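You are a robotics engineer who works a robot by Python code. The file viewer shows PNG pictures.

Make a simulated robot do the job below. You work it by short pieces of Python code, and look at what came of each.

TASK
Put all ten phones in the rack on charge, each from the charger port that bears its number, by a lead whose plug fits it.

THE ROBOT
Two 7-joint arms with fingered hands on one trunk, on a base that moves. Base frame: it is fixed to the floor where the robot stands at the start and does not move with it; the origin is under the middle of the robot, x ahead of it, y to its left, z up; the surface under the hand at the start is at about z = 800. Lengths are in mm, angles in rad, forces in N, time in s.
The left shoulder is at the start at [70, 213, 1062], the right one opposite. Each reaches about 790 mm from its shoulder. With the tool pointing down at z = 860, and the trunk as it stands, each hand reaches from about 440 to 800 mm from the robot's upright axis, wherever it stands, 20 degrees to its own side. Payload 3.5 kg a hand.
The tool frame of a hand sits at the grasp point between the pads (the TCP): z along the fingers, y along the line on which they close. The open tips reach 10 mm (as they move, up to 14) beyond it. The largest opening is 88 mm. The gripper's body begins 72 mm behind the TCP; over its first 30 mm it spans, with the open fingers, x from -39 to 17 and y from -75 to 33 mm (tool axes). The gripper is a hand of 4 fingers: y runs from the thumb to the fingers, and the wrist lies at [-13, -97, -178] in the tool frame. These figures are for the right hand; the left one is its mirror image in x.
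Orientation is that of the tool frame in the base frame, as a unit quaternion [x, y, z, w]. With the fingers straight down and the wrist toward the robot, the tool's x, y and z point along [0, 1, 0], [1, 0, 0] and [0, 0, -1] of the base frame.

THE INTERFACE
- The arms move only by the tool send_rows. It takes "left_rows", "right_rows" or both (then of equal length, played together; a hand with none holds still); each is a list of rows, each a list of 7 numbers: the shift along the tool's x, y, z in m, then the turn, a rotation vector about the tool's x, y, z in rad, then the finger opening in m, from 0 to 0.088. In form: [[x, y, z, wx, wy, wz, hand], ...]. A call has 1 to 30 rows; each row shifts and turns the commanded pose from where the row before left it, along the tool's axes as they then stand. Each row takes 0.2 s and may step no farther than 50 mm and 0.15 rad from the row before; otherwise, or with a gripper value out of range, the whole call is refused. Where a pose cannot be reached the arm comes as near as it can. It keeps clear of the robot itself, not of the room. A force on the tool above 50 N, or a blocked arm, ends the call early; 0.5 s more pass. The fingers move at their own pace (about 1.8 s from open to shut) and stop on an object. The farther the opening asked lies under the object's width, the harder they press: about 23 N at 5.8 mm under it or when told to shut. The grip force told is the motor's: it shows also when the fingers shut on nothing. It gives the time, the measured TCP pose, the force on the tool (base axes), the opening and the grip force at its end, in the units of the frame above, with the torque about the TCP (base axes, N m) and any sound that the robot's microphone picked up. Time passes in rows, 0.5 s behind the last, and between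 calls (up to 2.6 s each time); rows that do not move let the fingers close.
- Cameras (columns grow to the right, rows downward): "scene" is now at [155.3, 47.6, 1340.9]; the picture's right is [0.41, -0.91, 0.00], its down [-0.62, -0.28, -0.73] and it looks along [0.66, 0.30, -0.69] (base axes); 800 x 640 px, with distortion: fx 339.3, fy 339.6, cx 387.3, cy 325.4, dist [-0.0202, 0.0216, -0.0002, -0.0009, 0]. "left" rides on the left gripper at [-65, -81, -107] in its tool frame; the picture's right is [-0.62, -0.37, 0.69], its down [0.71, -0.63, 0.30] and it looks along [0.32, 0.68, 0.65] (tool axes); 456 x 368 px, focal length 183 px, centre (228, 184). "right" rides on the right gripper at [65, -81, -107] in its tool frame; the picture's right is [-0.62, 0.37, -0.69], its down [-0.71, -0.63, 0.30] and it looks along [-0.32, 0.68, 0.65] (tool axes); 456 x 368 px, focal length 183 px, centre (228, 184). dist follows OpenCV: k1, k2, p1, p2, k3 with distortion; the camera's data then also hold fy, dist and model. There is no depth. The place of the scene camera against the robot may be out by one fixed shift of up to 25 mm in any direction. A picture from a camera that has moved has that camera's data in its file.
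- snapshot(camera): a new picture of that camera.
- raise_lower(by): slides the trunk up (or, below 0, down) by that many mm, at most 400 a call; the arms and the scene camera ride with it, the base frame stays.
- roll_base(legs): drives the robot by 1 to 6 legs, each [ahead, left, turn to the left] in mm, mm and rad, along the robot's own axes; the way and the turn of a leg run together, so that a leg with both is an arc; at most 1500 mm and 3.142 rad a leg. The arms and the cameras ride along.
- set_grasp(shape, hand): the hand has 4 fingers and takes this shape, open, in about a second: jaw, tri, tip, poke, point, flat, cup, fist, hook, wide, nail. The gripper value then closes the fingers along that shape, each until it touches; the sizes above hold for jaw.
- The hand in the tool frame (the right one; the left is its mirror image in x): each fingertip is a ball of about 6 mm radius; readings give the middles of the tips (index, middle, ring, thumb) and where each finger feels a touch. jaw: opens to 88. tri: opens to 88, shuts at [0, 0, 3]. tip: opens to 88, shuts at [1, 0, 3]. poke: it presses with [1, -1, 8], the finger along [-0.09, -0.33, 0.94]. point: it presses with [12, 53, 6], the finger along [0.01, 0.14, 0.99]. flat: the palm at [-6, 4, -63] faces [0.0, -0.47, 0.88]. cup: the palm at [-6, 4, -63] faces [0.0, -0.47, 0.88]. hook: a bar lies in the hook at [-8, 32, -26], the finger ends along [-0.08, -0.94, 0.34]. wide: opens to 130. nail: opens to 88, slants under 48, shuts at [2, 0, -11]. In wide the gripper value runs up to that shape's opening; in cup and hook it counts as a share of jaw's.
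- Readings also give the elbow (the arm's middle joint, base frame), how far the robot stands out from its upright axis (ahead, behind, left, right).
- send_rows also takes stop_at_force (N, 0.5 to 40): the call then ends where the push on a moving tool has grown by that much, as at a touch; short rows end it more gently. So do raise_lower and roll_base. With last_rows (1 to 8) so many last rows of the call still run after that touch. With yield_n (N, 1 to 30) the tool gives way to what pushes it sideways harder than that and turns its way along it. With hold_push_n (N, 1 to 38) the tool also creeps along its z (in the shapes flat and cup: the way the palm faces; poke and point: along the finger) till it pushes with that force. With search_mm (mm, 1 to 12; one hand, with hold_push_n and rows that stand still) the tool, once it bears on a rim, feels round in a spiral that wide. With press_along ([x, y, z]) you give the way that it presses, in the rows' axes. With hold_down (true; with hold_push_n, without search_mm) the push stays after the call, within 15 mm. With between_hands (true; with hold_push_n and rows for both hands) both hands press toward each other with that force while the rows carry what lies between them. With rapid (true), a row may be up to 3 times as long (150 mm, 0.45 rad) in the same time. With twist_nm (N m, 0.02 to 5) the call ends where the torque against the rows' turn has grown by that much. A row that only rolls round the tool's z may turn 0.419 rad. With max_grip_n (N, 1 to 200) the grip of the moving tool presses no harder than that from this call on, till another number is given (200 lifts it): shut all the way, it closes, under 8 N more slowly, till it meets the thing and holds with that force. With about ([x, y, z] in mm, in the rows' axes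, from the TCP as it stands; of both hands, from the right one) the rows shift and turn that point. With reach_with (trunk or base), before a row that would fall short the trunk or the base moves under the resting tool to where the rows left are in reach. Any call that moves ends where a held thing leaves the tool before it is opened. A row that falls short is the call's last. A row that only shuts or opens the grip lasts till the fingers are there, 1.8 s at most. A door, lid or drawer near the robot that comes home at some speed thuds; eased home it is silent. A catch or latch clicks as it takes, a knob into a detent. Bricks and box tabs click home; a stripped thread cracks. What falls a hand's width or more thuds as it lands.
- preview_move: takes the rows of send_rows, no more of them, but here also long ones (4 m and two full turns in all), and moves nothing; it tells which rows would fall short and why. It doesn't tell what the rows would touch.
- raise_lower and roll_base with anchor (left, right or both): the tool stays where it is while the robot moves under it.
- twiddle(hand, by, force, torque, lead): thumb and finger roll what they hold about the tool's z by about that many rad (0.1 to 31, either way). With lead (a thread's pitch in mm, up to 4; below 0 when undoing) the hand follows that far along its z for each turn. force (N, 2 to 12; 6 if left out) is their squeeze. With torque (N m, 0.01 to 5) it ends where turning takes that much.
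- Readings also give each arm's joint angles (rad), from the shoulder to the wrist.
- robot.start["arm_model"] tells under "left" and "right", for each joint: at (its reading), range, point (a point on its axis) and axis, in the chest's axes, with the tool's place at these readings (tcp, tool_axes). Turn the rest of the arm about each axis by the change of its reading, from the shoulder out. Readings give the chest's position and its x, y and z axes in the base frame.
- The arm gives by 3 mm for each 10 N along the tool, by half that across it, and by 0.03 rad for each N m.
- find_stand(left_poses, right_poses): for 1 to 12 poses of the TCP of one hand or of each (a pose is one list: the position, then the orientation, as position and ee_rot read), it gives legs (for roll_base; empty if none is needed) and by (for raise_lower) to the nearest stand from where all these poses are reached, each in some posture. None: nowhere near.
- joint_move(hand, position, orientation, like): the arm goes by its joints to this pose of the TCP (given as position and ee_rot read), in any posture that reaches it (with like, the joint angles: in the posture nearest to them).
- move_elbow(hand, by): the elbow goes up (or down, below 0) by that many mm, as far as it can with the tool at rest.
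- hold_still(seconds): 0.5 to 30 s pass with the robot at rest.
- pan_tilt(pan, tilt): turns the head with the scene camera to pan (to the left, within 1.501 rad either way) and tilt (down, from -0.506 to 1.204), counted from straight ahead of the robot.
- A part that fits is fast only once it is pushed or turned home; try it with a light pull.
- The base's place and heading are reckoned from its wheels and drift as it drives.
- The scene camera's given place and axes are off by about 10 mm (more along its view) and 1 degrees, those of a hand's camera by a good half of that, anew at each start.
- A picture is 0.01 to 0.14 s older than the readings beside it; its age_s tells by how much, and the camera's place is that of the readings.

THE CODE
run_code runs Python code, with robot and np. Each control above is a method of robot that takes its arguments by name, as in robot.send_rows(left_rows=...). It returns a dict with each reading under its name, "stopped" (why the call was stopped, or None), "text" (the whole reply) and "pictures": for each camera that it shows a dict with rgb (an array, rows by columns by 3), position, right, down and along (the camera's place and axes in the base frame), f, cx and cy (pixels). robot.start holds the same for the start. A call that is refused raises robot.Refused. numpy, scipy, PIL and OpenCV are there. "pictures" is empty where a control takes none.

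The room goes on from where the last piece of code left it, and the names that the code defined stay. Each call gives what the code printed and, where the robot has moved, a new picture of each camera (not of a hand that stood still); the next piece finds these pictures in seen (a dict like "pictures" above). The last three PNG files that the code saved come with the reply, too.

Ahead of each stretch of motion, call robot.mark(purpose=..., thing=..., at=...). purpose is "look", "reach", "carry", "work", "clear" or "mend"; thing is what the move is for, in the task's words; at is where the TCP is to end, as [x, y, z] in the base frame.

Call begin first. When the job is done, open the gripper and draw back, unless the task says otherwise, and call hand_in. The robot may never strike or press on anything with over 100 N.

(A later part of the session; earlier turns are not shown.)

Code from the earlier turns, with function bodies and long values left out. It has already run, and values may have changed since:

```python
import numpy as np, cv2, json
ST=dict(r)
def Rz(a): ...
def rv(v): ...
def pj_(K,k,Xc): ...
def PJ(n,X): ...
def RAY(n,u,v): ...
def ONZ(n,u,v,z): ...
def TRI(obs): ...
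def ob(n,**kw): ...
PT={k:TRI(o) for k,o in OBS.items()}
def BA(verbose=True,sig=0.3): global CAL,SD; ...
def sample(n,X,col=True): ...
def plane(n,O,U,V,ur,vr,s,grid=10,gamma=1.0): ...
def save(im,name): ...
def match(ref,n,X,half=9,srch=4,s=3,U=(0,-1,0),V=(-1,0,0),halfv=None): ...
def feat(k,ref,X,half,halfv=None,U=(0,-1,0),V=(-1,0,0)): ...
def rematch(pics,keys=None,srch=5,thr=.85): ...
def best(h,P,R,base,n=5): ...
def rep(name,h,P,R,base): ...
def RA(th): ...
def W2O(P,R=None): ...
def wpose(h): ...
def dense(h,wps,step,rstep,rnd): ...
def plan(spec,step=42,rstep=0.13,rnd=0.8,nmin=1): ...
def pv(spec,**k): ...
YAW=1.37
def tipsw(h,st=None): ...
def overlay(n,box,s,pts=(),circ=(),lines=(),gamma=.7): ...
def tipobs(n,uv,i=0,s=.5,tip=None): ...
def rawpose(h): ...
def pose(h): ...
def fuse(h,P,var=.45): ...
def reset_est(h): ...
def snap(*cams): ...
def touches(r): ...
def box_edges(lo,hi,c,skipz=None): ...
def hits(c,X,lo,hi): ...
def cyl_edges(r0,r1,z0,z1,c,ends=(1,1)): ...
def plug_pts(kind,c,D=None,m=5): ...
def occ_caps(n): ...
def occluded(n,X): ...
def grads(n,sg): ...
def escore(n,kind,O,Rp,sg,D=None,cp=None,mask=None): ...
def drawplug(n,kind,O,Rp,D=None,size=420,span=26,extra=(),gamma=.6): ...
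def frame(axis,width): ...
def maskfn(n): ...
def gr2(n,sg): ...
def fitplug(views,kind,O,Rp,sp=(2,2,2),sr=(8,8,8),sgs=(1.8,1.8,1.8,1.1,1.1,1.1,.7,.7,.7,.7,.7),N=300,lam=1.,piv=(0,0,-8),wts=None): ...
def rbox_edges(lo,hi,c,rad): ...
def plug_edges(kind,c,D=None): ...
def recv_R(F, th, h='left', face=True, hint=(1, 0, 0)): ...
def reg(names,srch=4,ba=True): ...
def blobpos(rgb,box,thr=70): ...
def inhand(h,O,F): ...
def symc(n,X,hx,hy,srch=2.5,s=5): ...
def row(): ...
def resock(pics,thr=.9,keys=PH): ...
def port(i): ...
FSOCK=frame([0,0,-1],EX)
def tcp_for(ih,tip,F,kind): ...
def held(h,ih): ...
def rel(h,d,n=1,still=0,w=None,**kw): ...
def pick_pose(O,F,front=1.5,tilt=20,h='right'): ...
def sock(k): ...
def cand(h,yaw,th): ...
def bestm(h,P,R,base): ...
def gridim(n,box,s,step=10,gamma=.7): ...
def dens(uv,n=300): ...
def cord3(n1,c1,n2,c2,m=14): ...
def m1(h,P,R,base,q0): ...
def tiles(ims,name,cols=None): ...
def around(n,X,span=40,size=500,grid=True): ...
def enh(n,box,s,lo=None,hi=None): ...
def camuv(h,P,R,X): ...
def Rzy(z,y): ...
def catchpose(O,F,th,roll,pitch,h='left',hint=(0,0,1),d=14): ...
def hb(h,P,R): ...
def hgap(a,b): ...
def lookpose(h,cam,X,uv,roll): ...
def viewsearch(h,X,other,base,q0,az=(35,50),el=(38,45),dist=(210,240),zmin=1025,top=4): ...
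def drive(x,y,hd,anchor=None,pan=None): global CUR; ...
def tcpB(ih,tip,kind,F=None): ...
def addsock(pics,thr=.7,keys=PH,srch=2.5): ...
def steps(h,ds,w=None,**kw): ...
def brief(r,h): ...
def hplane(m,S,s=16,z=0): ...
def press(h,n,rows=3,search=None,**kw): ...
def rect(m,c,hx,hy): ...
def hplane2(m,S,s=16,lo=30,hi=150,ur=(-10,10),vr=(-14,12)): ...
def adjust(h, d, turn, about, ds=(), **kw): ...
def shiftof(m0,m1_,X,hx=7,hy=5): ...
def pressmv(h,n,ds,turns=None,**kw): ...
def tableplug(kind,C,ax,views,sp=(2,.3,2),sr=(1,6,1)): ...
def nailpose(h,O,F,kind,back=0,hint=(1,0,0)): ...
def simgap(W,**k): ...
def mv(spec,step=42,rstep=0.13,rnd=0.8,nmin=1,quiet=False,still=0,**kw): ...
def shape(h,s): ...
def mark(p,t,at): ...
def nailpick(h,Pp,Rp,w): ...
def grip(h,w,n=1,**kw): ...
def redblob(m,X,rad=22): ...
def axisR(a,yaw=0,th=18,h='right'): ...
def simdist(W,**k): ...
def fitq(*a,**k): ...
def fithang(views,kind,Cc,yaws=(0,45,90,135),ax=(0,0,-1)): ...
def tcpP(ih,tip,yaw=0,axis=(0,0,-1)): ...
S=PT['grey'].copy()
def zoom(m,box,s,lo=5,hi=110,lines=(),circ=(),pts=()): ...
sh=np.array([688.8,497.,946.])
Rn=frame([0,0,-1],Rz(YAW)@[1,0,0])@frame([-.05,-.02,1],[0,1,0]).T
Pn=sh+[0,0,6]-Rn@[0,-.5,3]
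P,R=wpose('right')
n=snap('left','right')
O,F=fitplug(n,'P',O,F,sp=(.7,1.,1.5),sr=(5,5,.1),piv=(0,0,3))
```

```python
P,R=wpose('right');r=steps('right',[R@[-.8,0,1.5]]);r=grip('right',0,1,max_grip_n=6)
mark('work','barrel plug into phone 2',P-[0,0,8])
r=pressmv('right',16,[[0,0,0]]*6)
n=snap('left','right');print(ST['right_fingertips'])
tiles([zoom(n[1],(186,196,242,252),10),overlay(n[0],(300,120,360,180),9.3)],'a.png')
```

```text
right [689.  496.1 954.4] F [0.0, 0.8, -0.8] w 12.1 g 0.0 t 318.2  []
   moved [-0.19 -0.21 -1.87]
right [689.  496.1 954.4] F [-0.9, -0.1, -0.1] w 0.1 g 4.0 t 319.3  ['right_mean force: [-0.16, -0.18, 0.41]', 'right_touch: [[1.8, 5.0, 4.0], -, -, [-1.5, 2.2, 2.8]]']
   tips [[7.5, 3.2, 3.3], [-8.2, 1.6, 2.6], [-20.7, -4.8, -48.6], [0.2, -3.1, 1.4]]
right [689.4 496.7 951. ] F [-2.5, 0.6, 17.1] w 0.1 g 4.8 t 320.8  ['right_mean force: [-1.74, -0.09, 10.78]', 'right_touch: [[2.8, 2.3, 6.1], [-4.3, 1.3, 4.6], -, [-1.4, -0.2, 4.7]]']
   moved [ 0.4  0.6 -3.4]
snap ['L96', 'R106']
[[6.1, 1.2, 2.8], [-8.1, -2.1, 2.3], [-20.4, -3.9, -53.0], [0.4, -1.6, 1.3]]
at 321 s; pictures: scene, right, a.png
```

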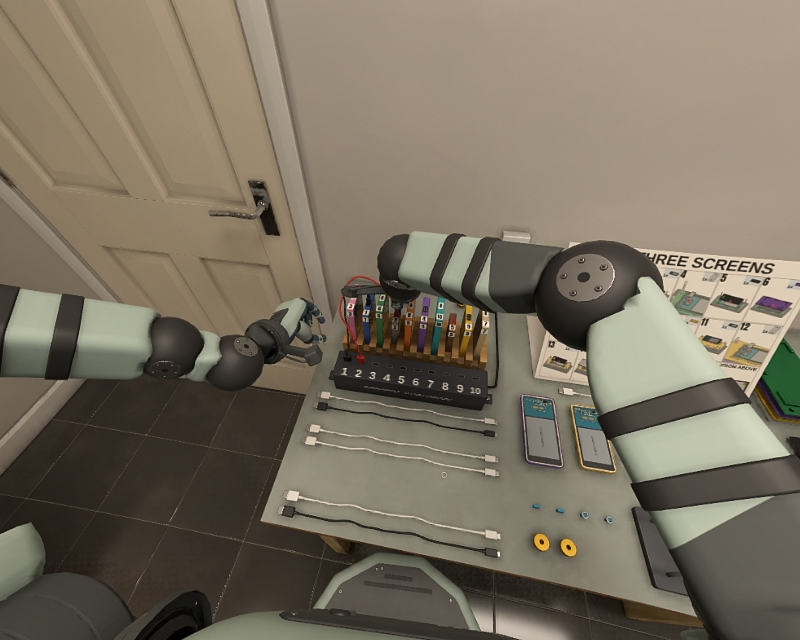

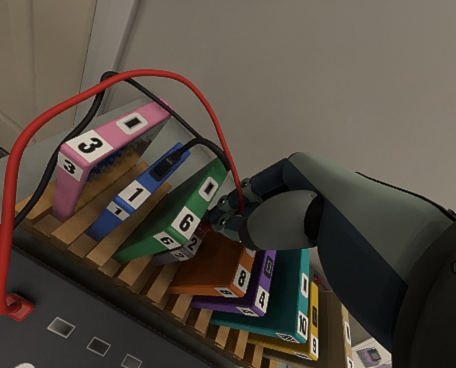

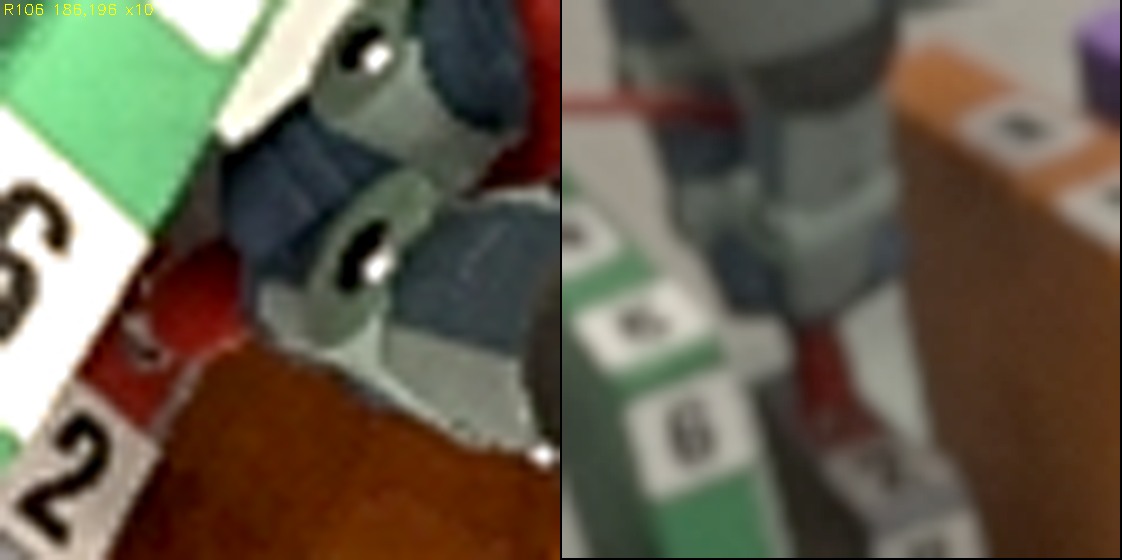

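```python
r=pressmv('right',17,[[-1.1,0,0]]*4+[[0,0,0]]*3)
n=snap('left','right');print(ST['right_fingertips'])
tiles([zoom(n[1],(186,196,242,252),10),overlay(n[0],(300,120,360,180),9.3)],'a.png')
```

```text
right [684.6 496.6 947.2] F [-2.1, -0.3, 12.3] w 0.1 g 5.7 t 322.8  ['right_mean force: [-1.15, 0.25, 15.26]', 'right_touch: [[2.9, 2.3, 3.7], [-4.3, 1.6, 2.8], -, [-0.6, 0.3, 4.5]]']
   moved [-5.29 -0.7  -3.08]
snap ['L97', 'R107']
[[5.8, 0.1, 2.4], [-8.1, -2.1, 2.3], [-20.4, -3.9, -53.0], [0.4, -1.6, 1.3]]
at 323 s; pictures: scene, right, a.png
```

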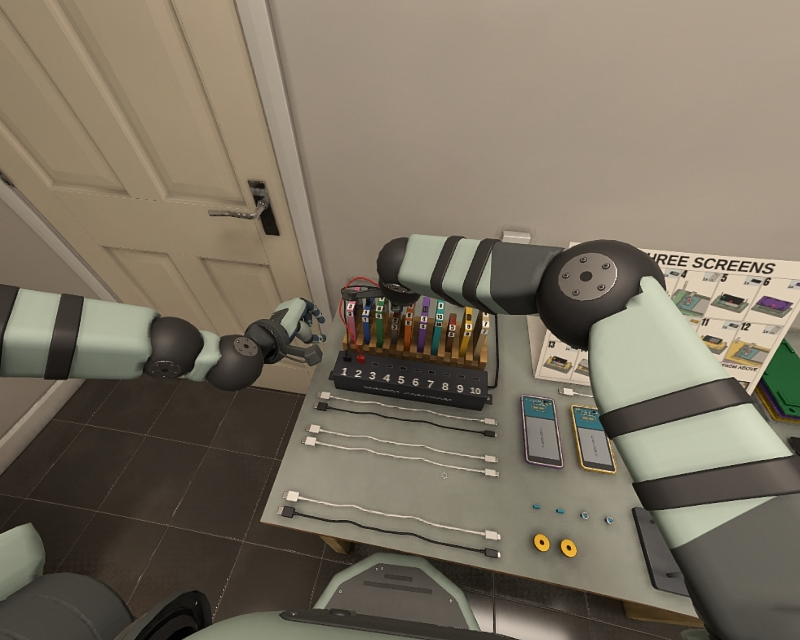

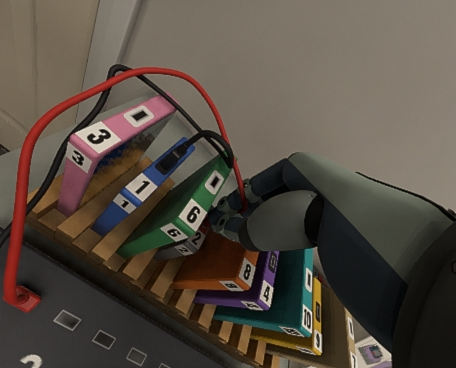

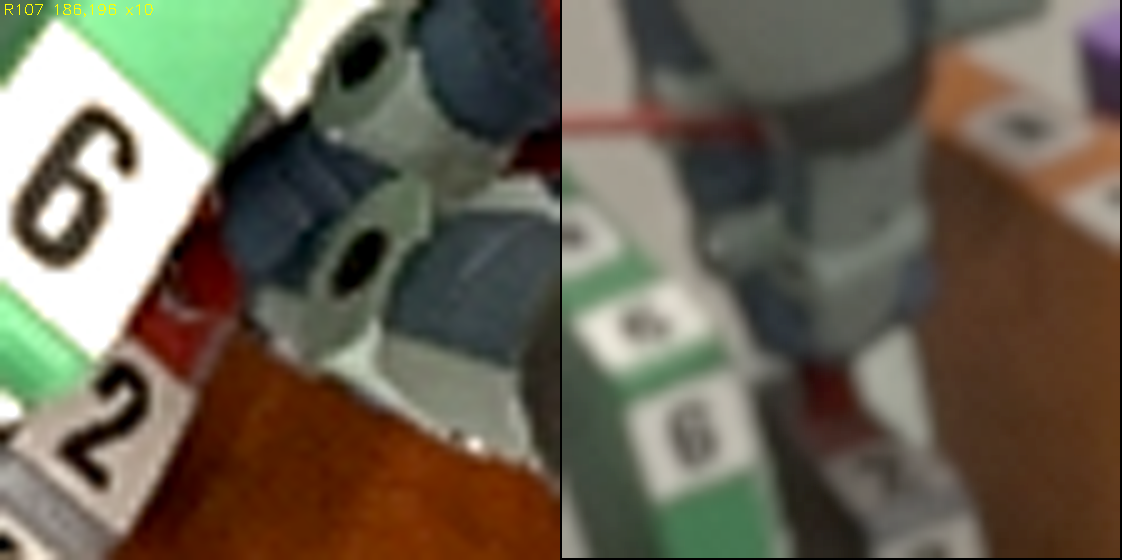

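```python
r=pressmv('right',20,[[-.3,0,0]]*2+[[0,0,0]]*3)
n=snap('left','right');print(ST['right_fingertips'])
tiles([zoom(n[1],(186,196,242,252),10),overlay(n[0],(300,120,360,180),9.3)],'a.png')
```

```text
right [684.  493.9 941.2] F [-2.9, -1.7, 17.1] w 0.1 g 5.6 t 324.1  ['right_mean force: [-3.02, -1.53, 16.27]', 'right_touch: [[3.1, 4.2, -0.8], [-2.9, 9.8, -2.5], -, -]']
   moved [-1.22 -3.06 -5.81]
snap ['L98', 'R108']
[[5.7, -1.6, 2.0], [-7.9, -3.3, 2.0], [-20.5, -2.7, -55.5], [-1.0, -2.7, 1.5]]
at 325 s; pictures: scene, right, a.png
```

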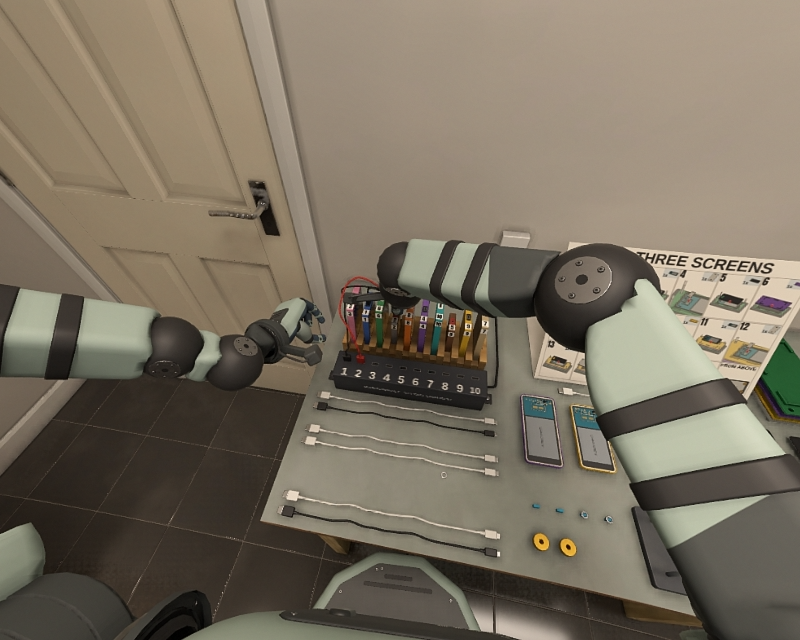

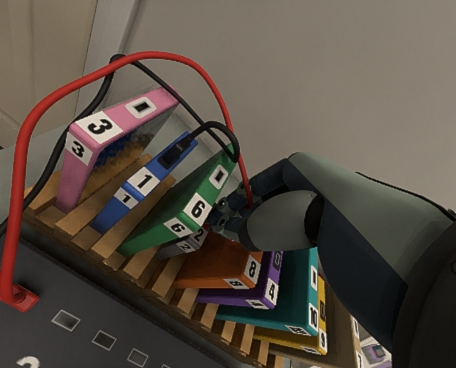

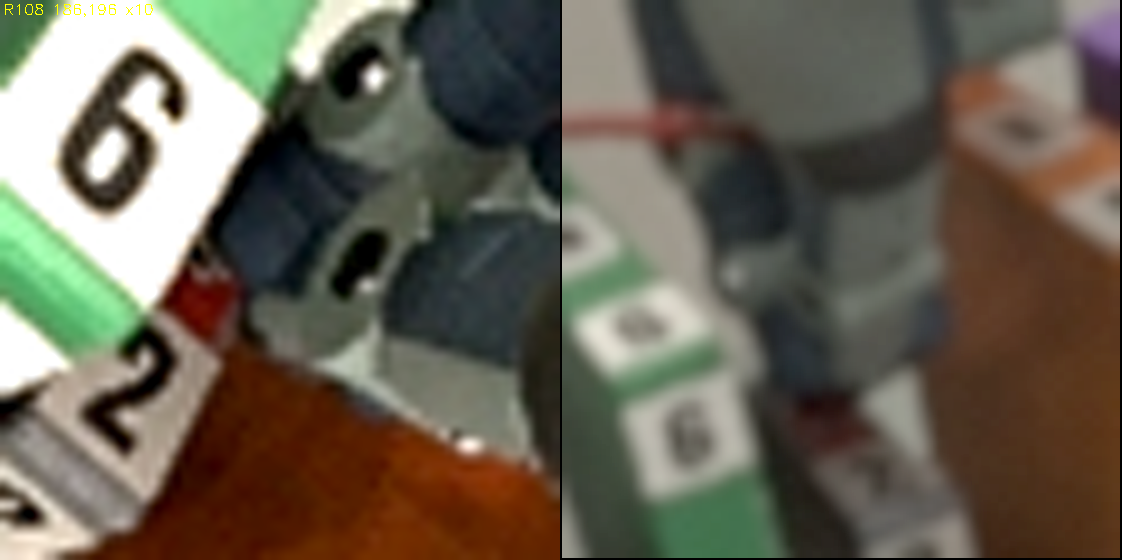

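```python
mark('mend','barrel plug into phone 2',[687,496,952])
r=steps('right',[[0,.5,6],[0,.5,6],[0,0,0]])
r=steps('right',[[0,.5,3],[1,.5,3],[0,0,0]])
n=snap('left','right');print(ST['right_fingertips'])
tiles([zoom(n[1],(186,186,252,252),8),overlay(n[0],(300,120,360,180),8.8)],'a.png')
```

```text
right [683.  495.  940.9] F [-3.9, -1.8, -2.2] w 0.1 g 5.7 t 325.9  ['right_touch: [[3.4, 13.1, -10.3], [-2.1, 11.7, -2.9], -, -]']
   moved [-1.42  0.05 -0.28]
right [685.5 495.2 950.1] F [-0.7, 0.3, -1.1] w 0.1 g 5.7 t 327.0  ['right_touch: [-, [-0.9, 11.0, -5.2], -, -]']
   moved [2.5  0.29 9.2 ]
snap ['L99', 'R109']
[[6.7, -0.4, 1.6], [-8.1, -1.5, 2.2], [-20.5, -2.7, -55.5], [-0.8, -1.4, 1.7]]
at 327 s; pictures: scene, right, a.png
```

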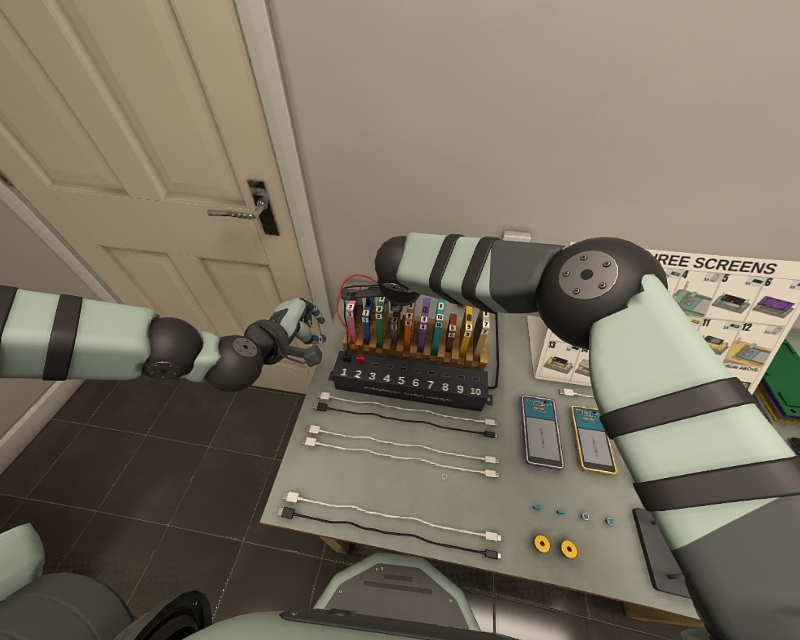

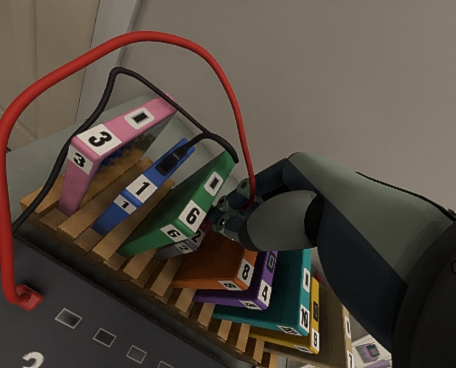

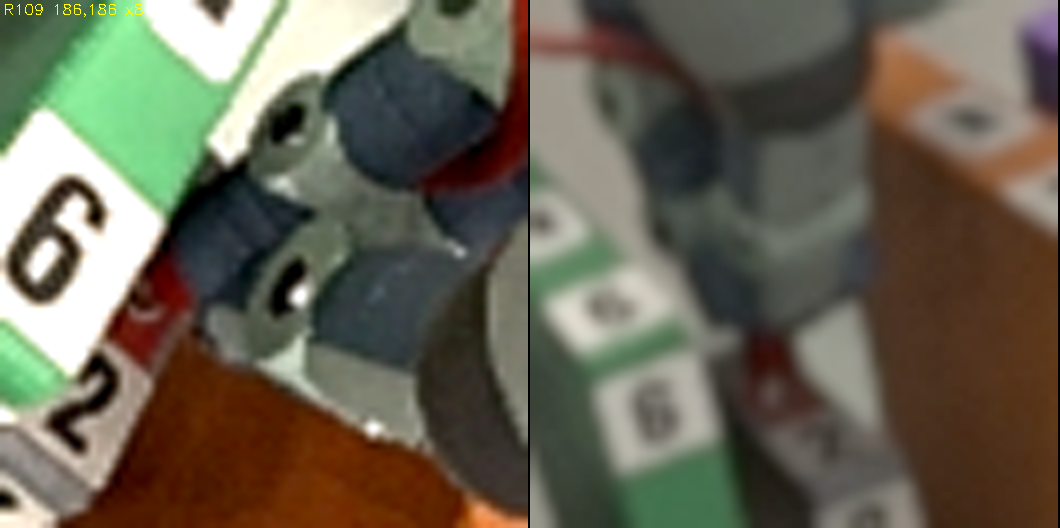

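```python
r=steps('right',[[0,2,1]])
r=shape('right','poke');brief(r,'right');print(ST['right_fingertips'])
n=snap('scene','left','right')
tiles([zoom(n[2],(176,176,262,262),6.2),overlay(n[1],(295,110,365,180),7.6)],'a.png')
```

```text
right [684.5 498.6 948.5] F [0.3, -0.4, -1.5] w 0.1 g 5.9 t 327.8  ['right_touch: [-, [-0.2, 10.5, -4.0], -, -]']
   moved [-0.6   2.77 -0.81]
right [684.5 498.6 948.5] F [1.6, 2.9, 0.3] w 0.1 g 0.1 t 329.4  []
[[0.5, 5.7, 4.1], [-7.7, -2.9, -35.4], [-21.6, -4.6, -41.4], [9.0, 2.0, -34.1]]
snap ['S80', 'L100', 'R110']
at 330 s; pictures: scene, right, a.png
```

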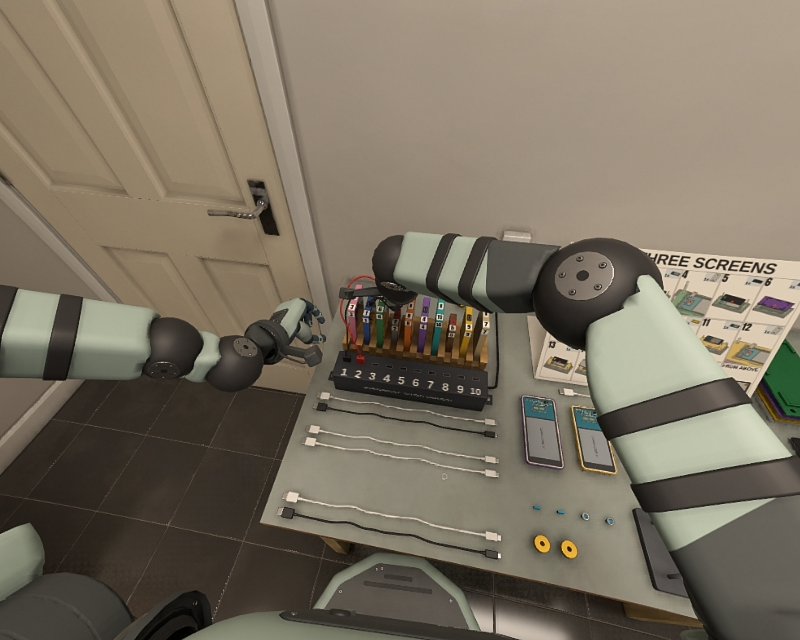

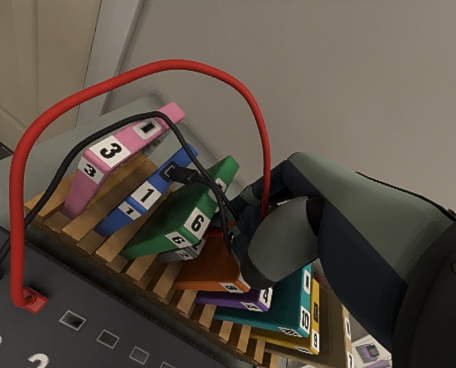

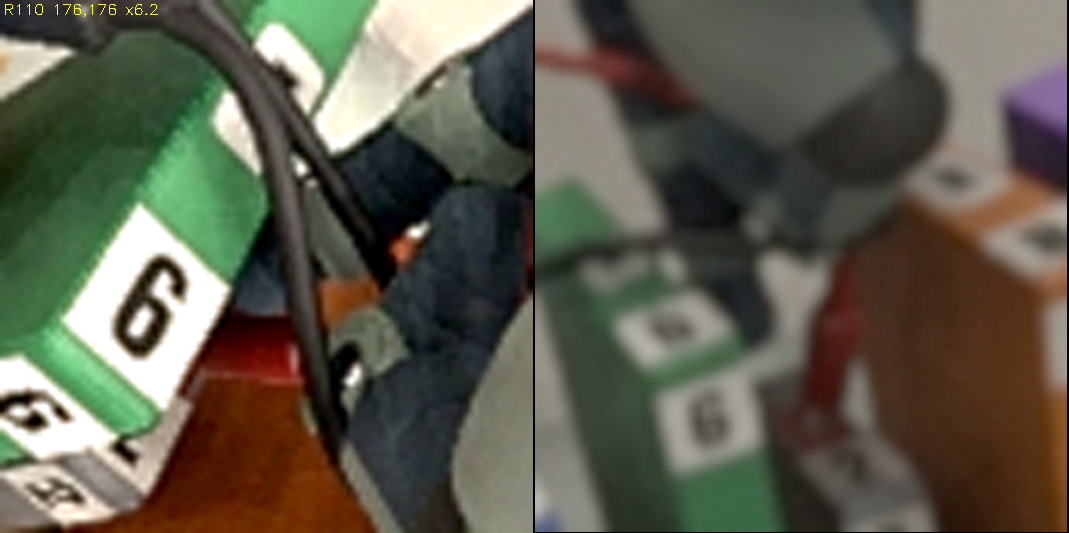

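```python
reg(n)
tiles([gridim(n[2],(120,90,320,300),4.6,20,gamma=.5),gridim(n[1],(230,80,390,240),6,20,gamma=.55)],'a.png')
tiles([gridim(n[0],(330,265,420,355),8,10,gamma=.6),gridim('R109',(120,90,320,300),3.4,20,gamma=.5)],'b.png')
```

```text
{'S80': (25, array([-0.3, -0. , -0.1, -0.3, -1.4,  0.5])), 'L100': (5, array([-0. , -0.4,  1.2,  1.2, -0.7, -0.4])), 'R110': (0, array([0., 0., 0., 0., 0., 0.]))}
at 330 s; pictures: a.png, b.png
```

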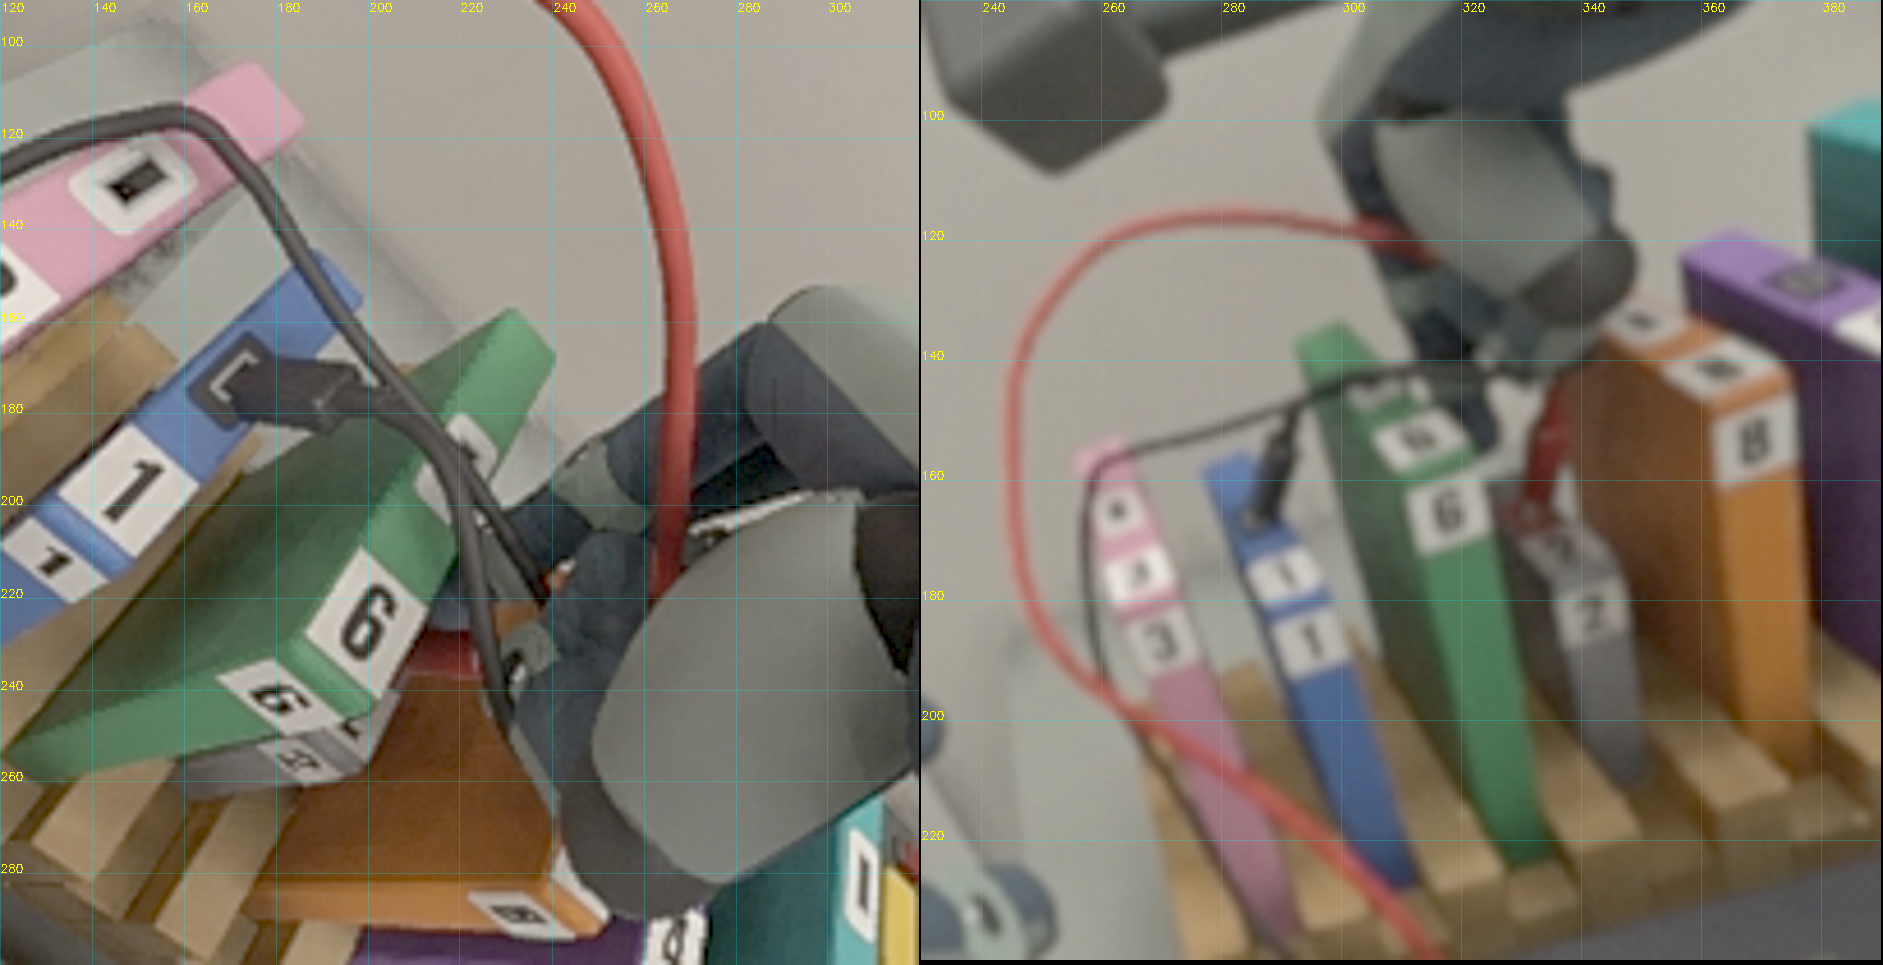

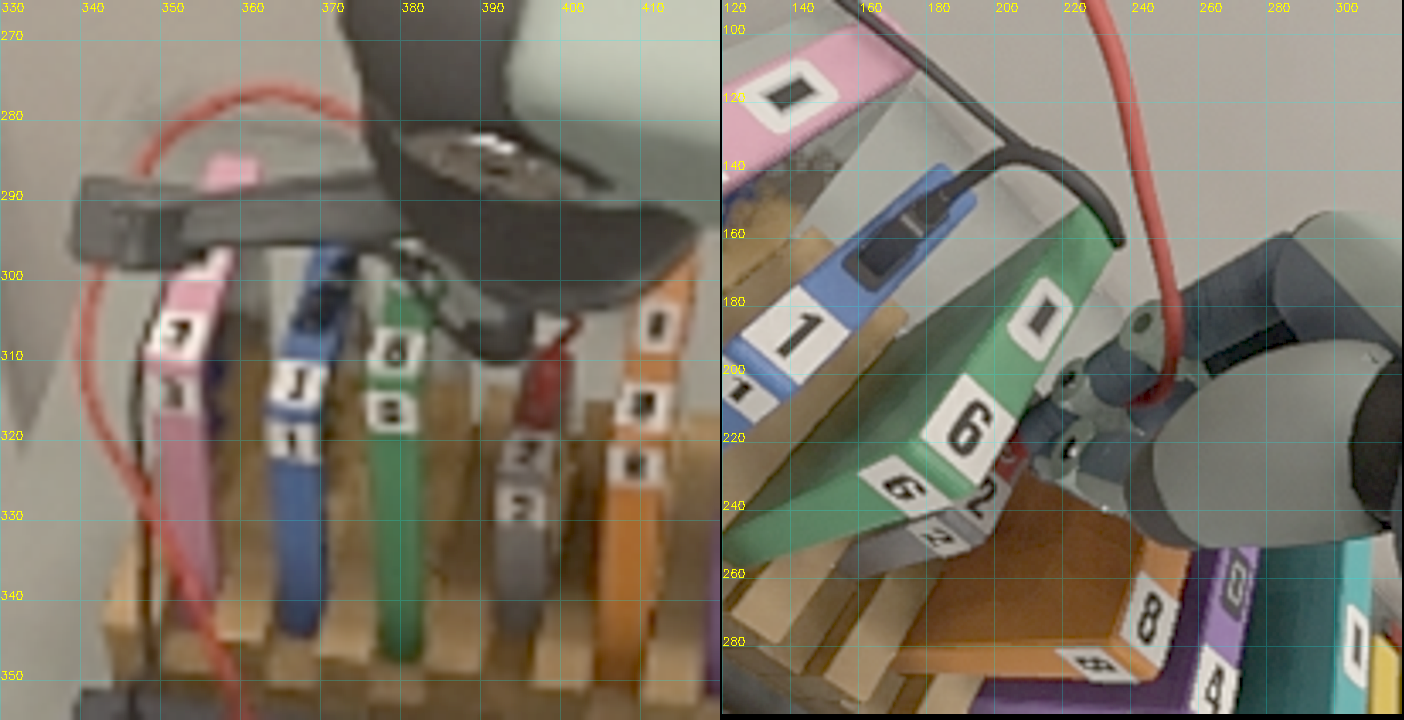

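```python
mark('mend','lead of phone 1',[686,530,995])
r=steps('right',[[1,5,4],[1,4,8],[0,2,10],[0,0,10],[0,3,8],[0,9,5],[0,9,2],[0,0,0]],stop_at_force=5)
n=snap('scene','left','right');reg(n)
tiles([gridim(n[2],(100,90,320,310),3.6,20,gamma=.5),gridim(n[1],(220,50,380,210),5,20,gamma=.55)],'a.png')
```

```text
right [687.4 531.7 995.9] F [0.8, 0.5, 0.1] w 0.1 g 0.1 t 334.6  []
   moved [ 2.6  31.01 46.9 ]
snap ['S81', 'L101', 'R111']
{'S81': (26, array([-0.3,  0. ,  0. , -0.3, -1.3,  0.5])), 'L101': (5, array([ 0.1, -0.3,  0.6,  0.9, -0.1,  0.1])), 'R111': (0, array([0., 0., 0., 0., 0., 0.]))}
at 335 s; pictures: scene, right, a.png
```

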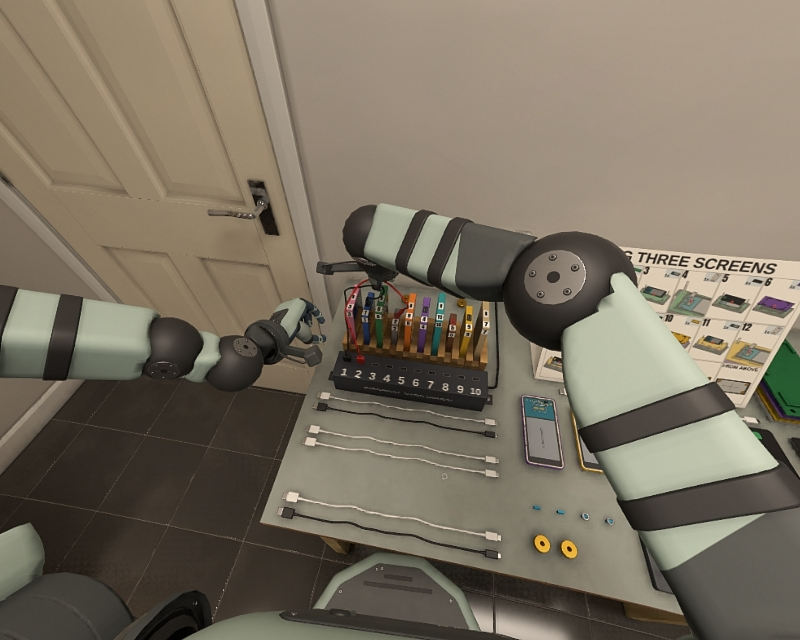

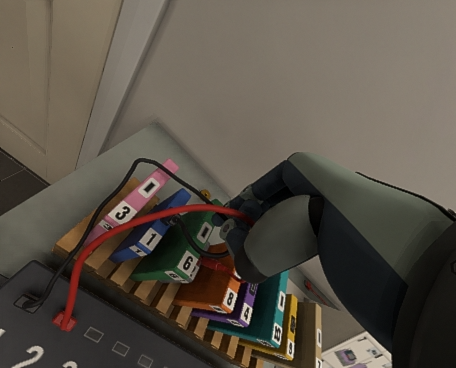

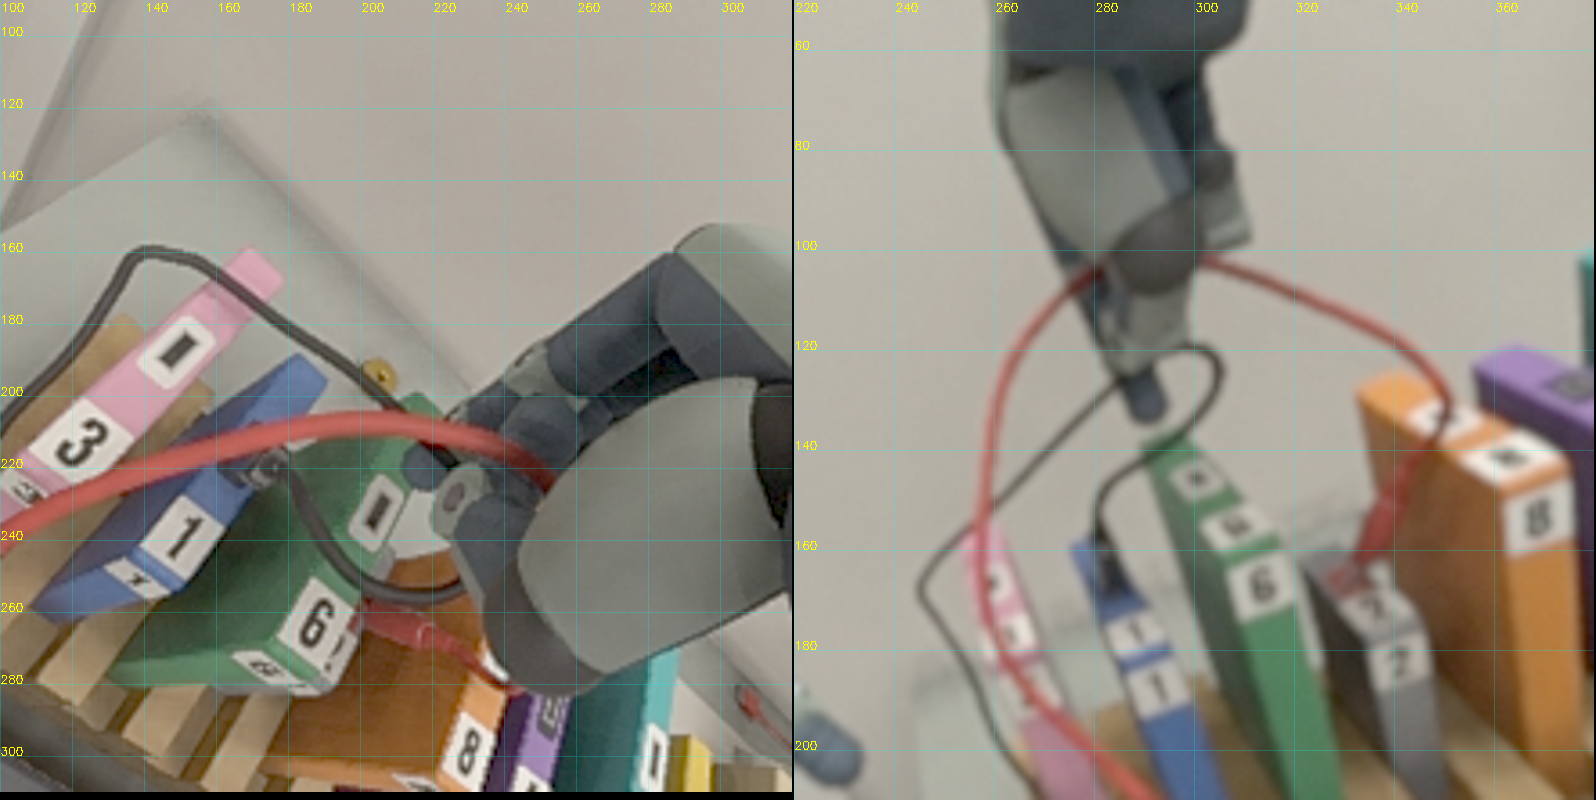

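```python
r=steps('right',[[3,-6,7],[4,-10,6]])
r=shape('right','tip');brief(r,'right');print(ST['right_fingertips'])
n=snap('scene','left','right');reg(n)
tiles([gridim(n[2],(100,120,320,340),3.6,20,gamma=.5),gridim(n[1],(220,50,380,210),5,20,gamma=.55)],'a.png')
```

```text
right [ 695.2  513.7 1010.7] F [-0.7, -0.1, -0.8] w 0.1 g 0.1 t 335.5  []
   moved [  7.59 -17.94  14.74]
right [ 695.2  513.7 1010.7] F [0.3, 0.6, 0.1] w 78.8 g 0.2 t 336.4  []
[[0.3, 47.4, 3.5], [-7.1, -3.8, -39.7], [-21.1, -6.0, -47.3], [-0.7, -46.3, 1.5]]
snap ['S82', 'L102', 'R112']
{'S82': (26, array([-0.2,  0. , -0. , -0.3, -1.2,  0.5])), 'L102': (5, array([ 0.1, -0.2,  0.6,  0.9, -0.1,  0.1])), 'R112': (0, array([0., 0., 0., 0., 0., 0.]))}
at 337 s; pictures: scene, right, a.png
```

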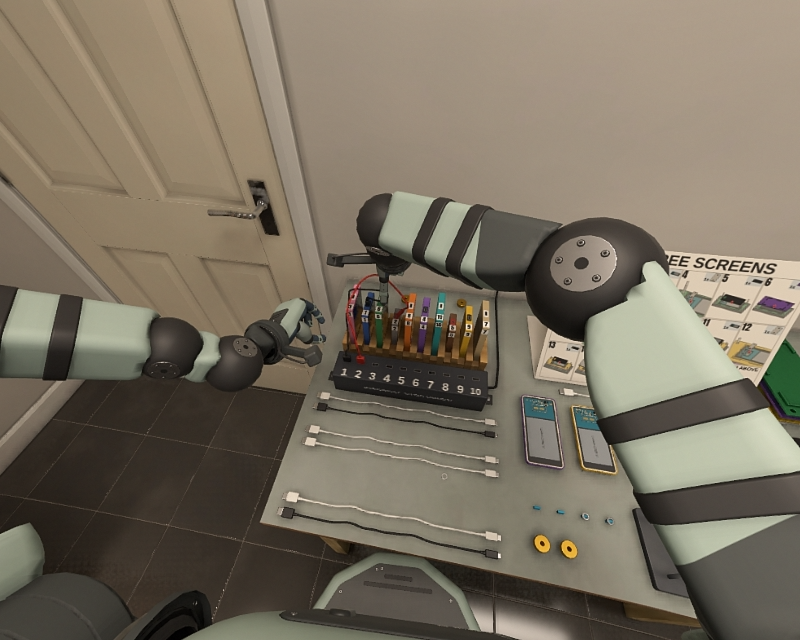

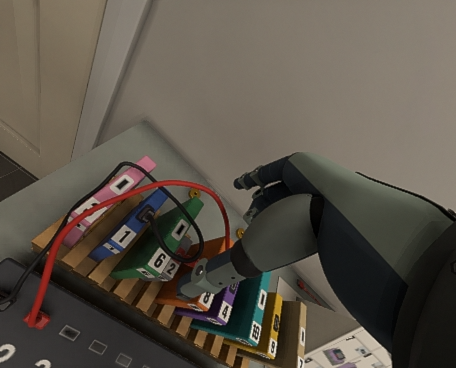

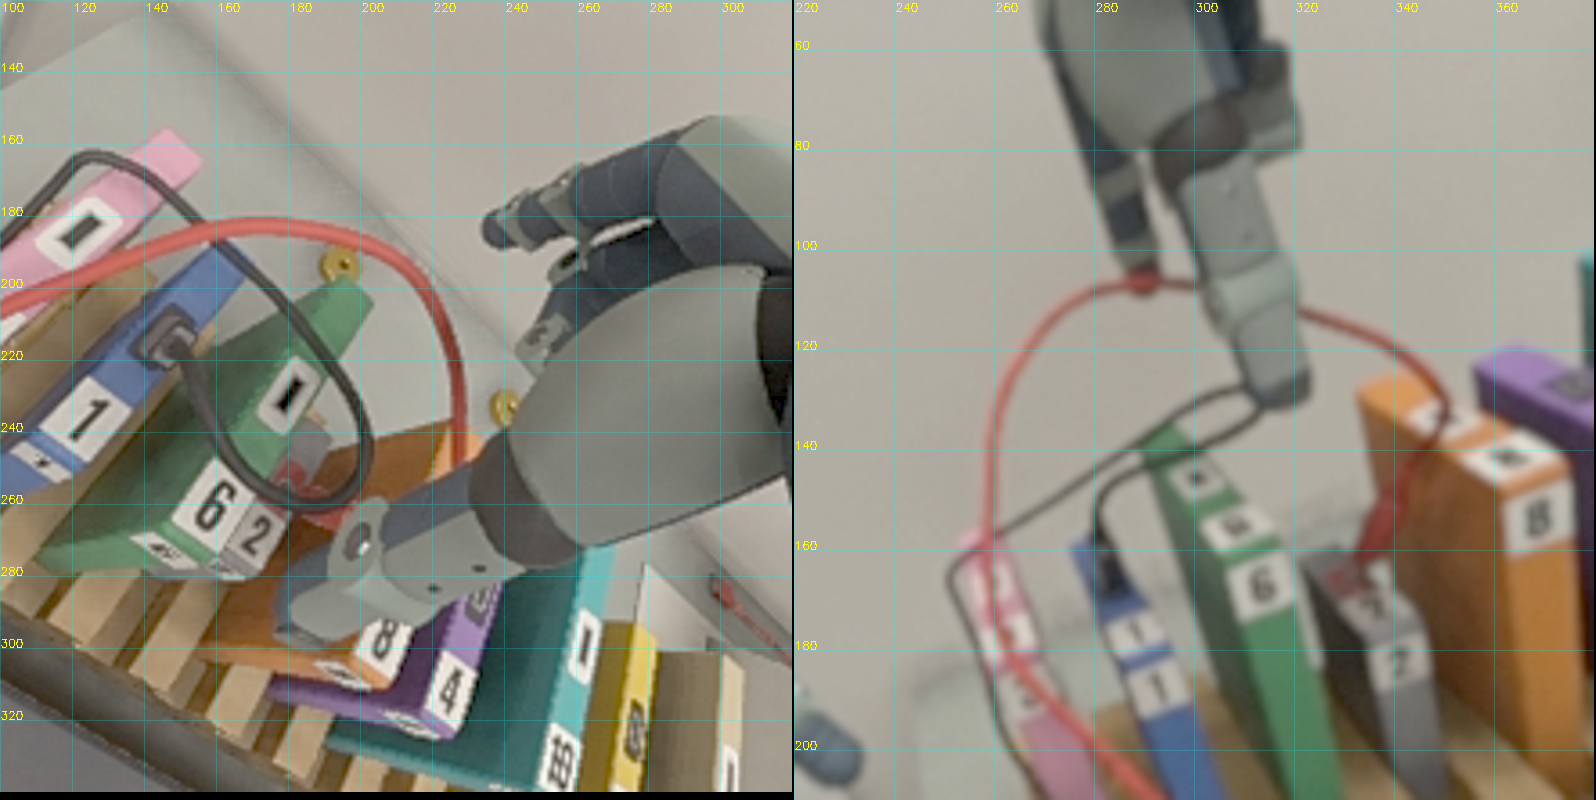

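```python
addsock(['R111','R112'],keys=['green','pink','purple','teal','yellow','beige']);BA(False)
res=[]
for a in([0,.5,-.87],[.15,.45,-.87],[-.15,.45,-.87]):
    Fi=frame(a,[1,0,0]);O,F,s=fitq(['L102','S82','R111','L101','R112'],'P',S-6*Fi[:,2],Fi,sp=(1.,1.,2.5),sr=(7,7,.1),piv=(0,0,6));res.append((s,O,F));print(s,O-S,F[:,2],'tip',O+9.3*F[:,2]-S)
s,O,F=max(res,key=lambda r:r[0])
tiles([drawplug(m,'P',O,F,size=330,span=26,extra=[(S,3)],gamma=.5) for m in['L102','S82','R111','R112']],'a.png')
Sb=PT['blue'];Ob,Fb,s=fitq(['L102','S82','R112'],'M',Sb+[0,0,.5],FSOCK,sp=(1.,1.5,2.5),sr=(5,5,4),piv=(0,0,0));print(Ob-Sb,Fb.T)
tiles([drawplug(m,'M',Ob,Fb,size=330,span=26,gamma=.5) for m in['L102','L90','S82','S77','R112']],'b.png')
```

```text
R111 [('teal', [-0.3, 0.8])]
R112 [('green', [0.4, -0.5])]
130.9 [-2.68 -1.02  1.9 ] [ 0.1   0.46 -0.88] tip [-1.74  3.29 -6.29]
128.2 [-2.48 -1.21  1.95] [ 0.13  0.44 -0.89] tip [-1.29  2.89 -6.31]
130.7 [-2.8  -0.9   1.82] [ 0.09  0.47 -0.88] tip [-2.    3.47 -6.35]
[-0.67  0.88 -0.17] [[ 0.99  0.03  0.1 ]
 [ 0.04 -0.99 -0.11]
 [ 0.1   0.11 -0.99]]
at 337 s; pictures: a.png, b.png
```

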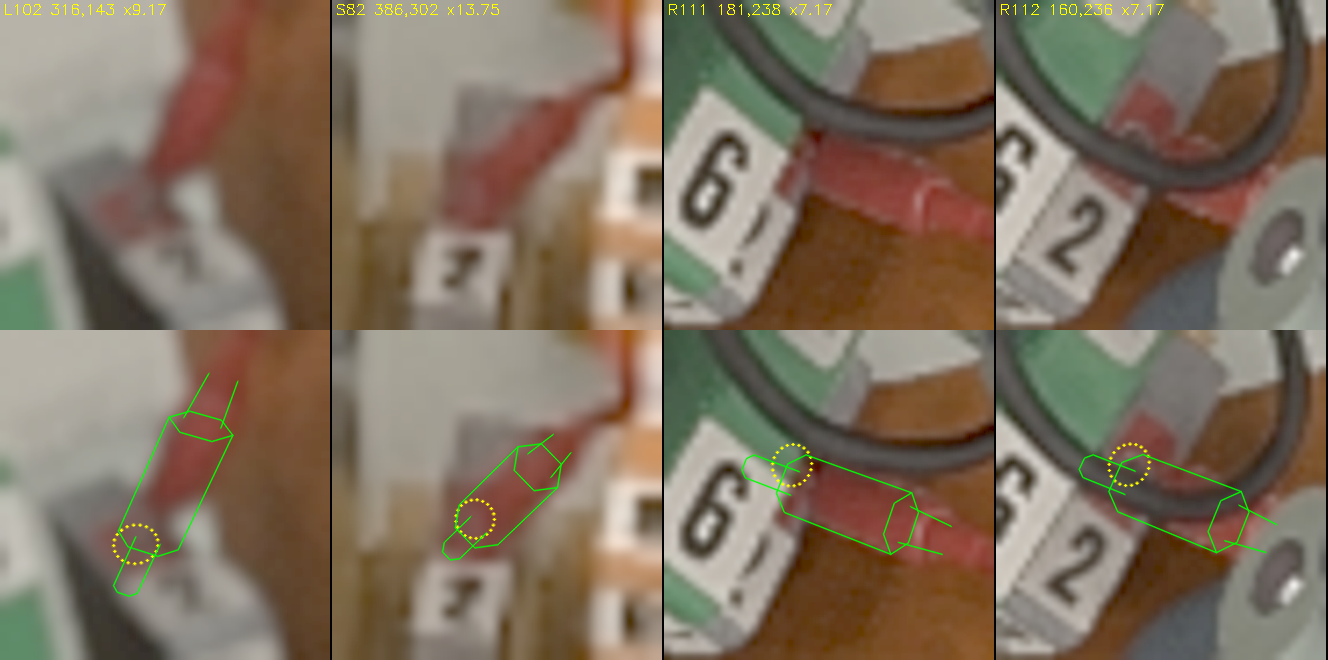

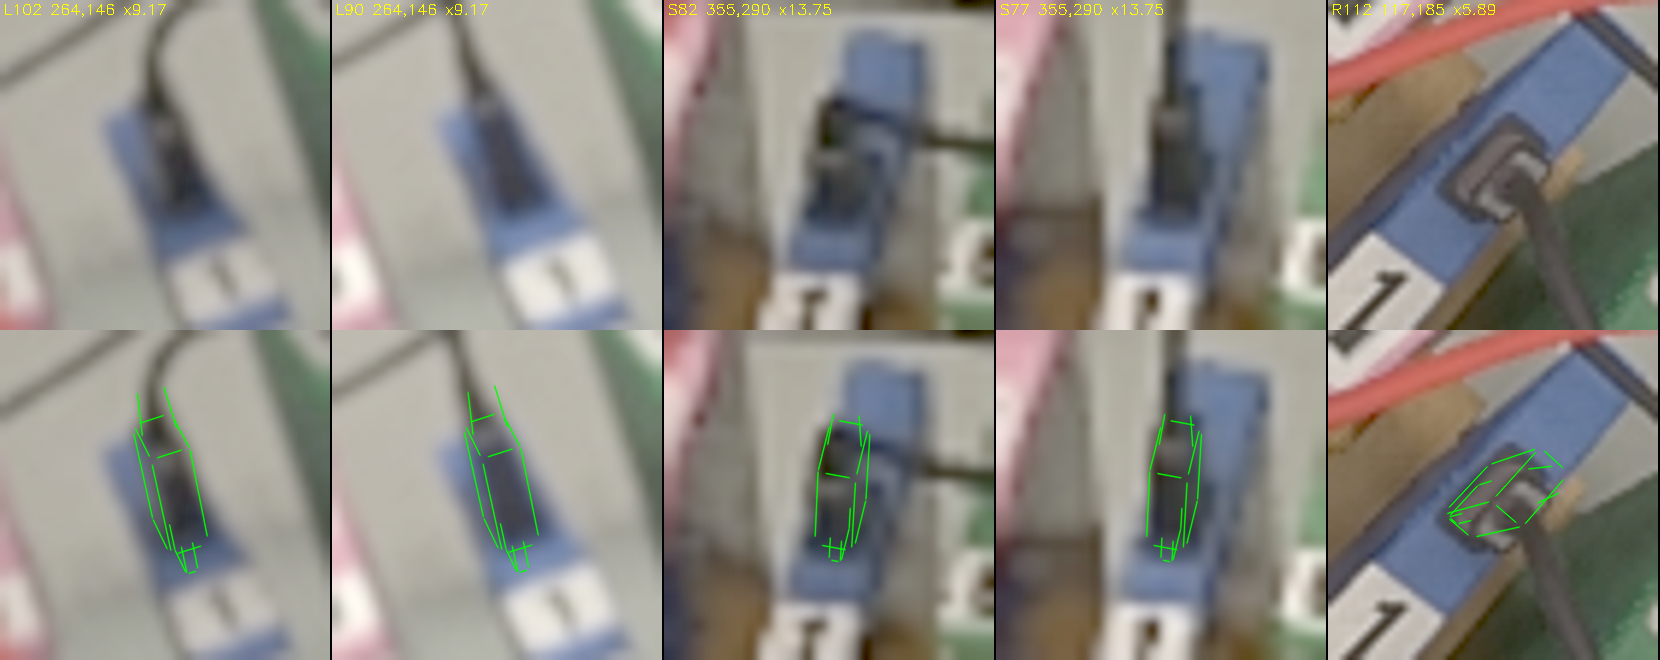

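```python
shP=TRI({'L102':(339.3,151),'R111':(218.5,266.5),'S82':(401.5,311)});a=(S-shP)/np.linalg.norm(S-shP);print('shoulder',shP,np.linalg.norm(S-shP),a)
Cb=cord3('R112',[(149,218),(156,234),(166,249),(178,258),(190,260),(199,252),(201,240),(194,223),(180,205),(162,186),(142,168),(125,162)],'L102',[(282,160),(281,152),(285,145),(294,141),(305,137),(312,132),(313,128),(307,128),(298,132),(286,141),(270,151),(254,161)],m=14);print(Cb[:,:4].round())
Cr=cord3('R112',[(227,250),(227,230),(224,210),(214,194),(195,185),(170,182),(145,188),(120,197),(100,205)],'L102',[(350,130),(345,121),(335,116),(320,112),(303,108),(288,107),(274,111),(263,123),(259,140)],m=9);print(Cr[:,:4].round())
```

```text
shoulder [682.05 484.41 944.68] 27.46029152409024 [ 0.21  0.44 -0.87]
[[673. 555. 978.   0.]
 [662. 547. 992.   0.]
 [658. 538. 995.   0.]
 [657. 527. 994.   0.]
 [661. 516. 994.   0.]
 [672. 512. 995.   0.]
 [683. 517. 992.   0.]
 [690. 527. 988.   0.]
 [697. 538. 981.   0.]
 [701. 550. 976.   0.]
 [705. 563. 972.   0.]
 [707. 576. 969.   0.]
 [707. 589. 967.   0.]
 [698. 595. 970.   6.]]
[[ 684.  494. 1002.    0.]
 [ 691.  510. 1013.    0.]
 [ 696.  526. 1022.    0.]
 [ 693.  544. 1026.    0.]
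 [ 686.  558. 1023.    0.]
 [ 679.  567. 1016.    0.]
 [ 671.  573. 1008.    0.]
 [ 657.  575. 1014.    5.]
 [ 645.  576. 1018.    8.]]
at 337 s; pictures: none, as the robot has not moved
```

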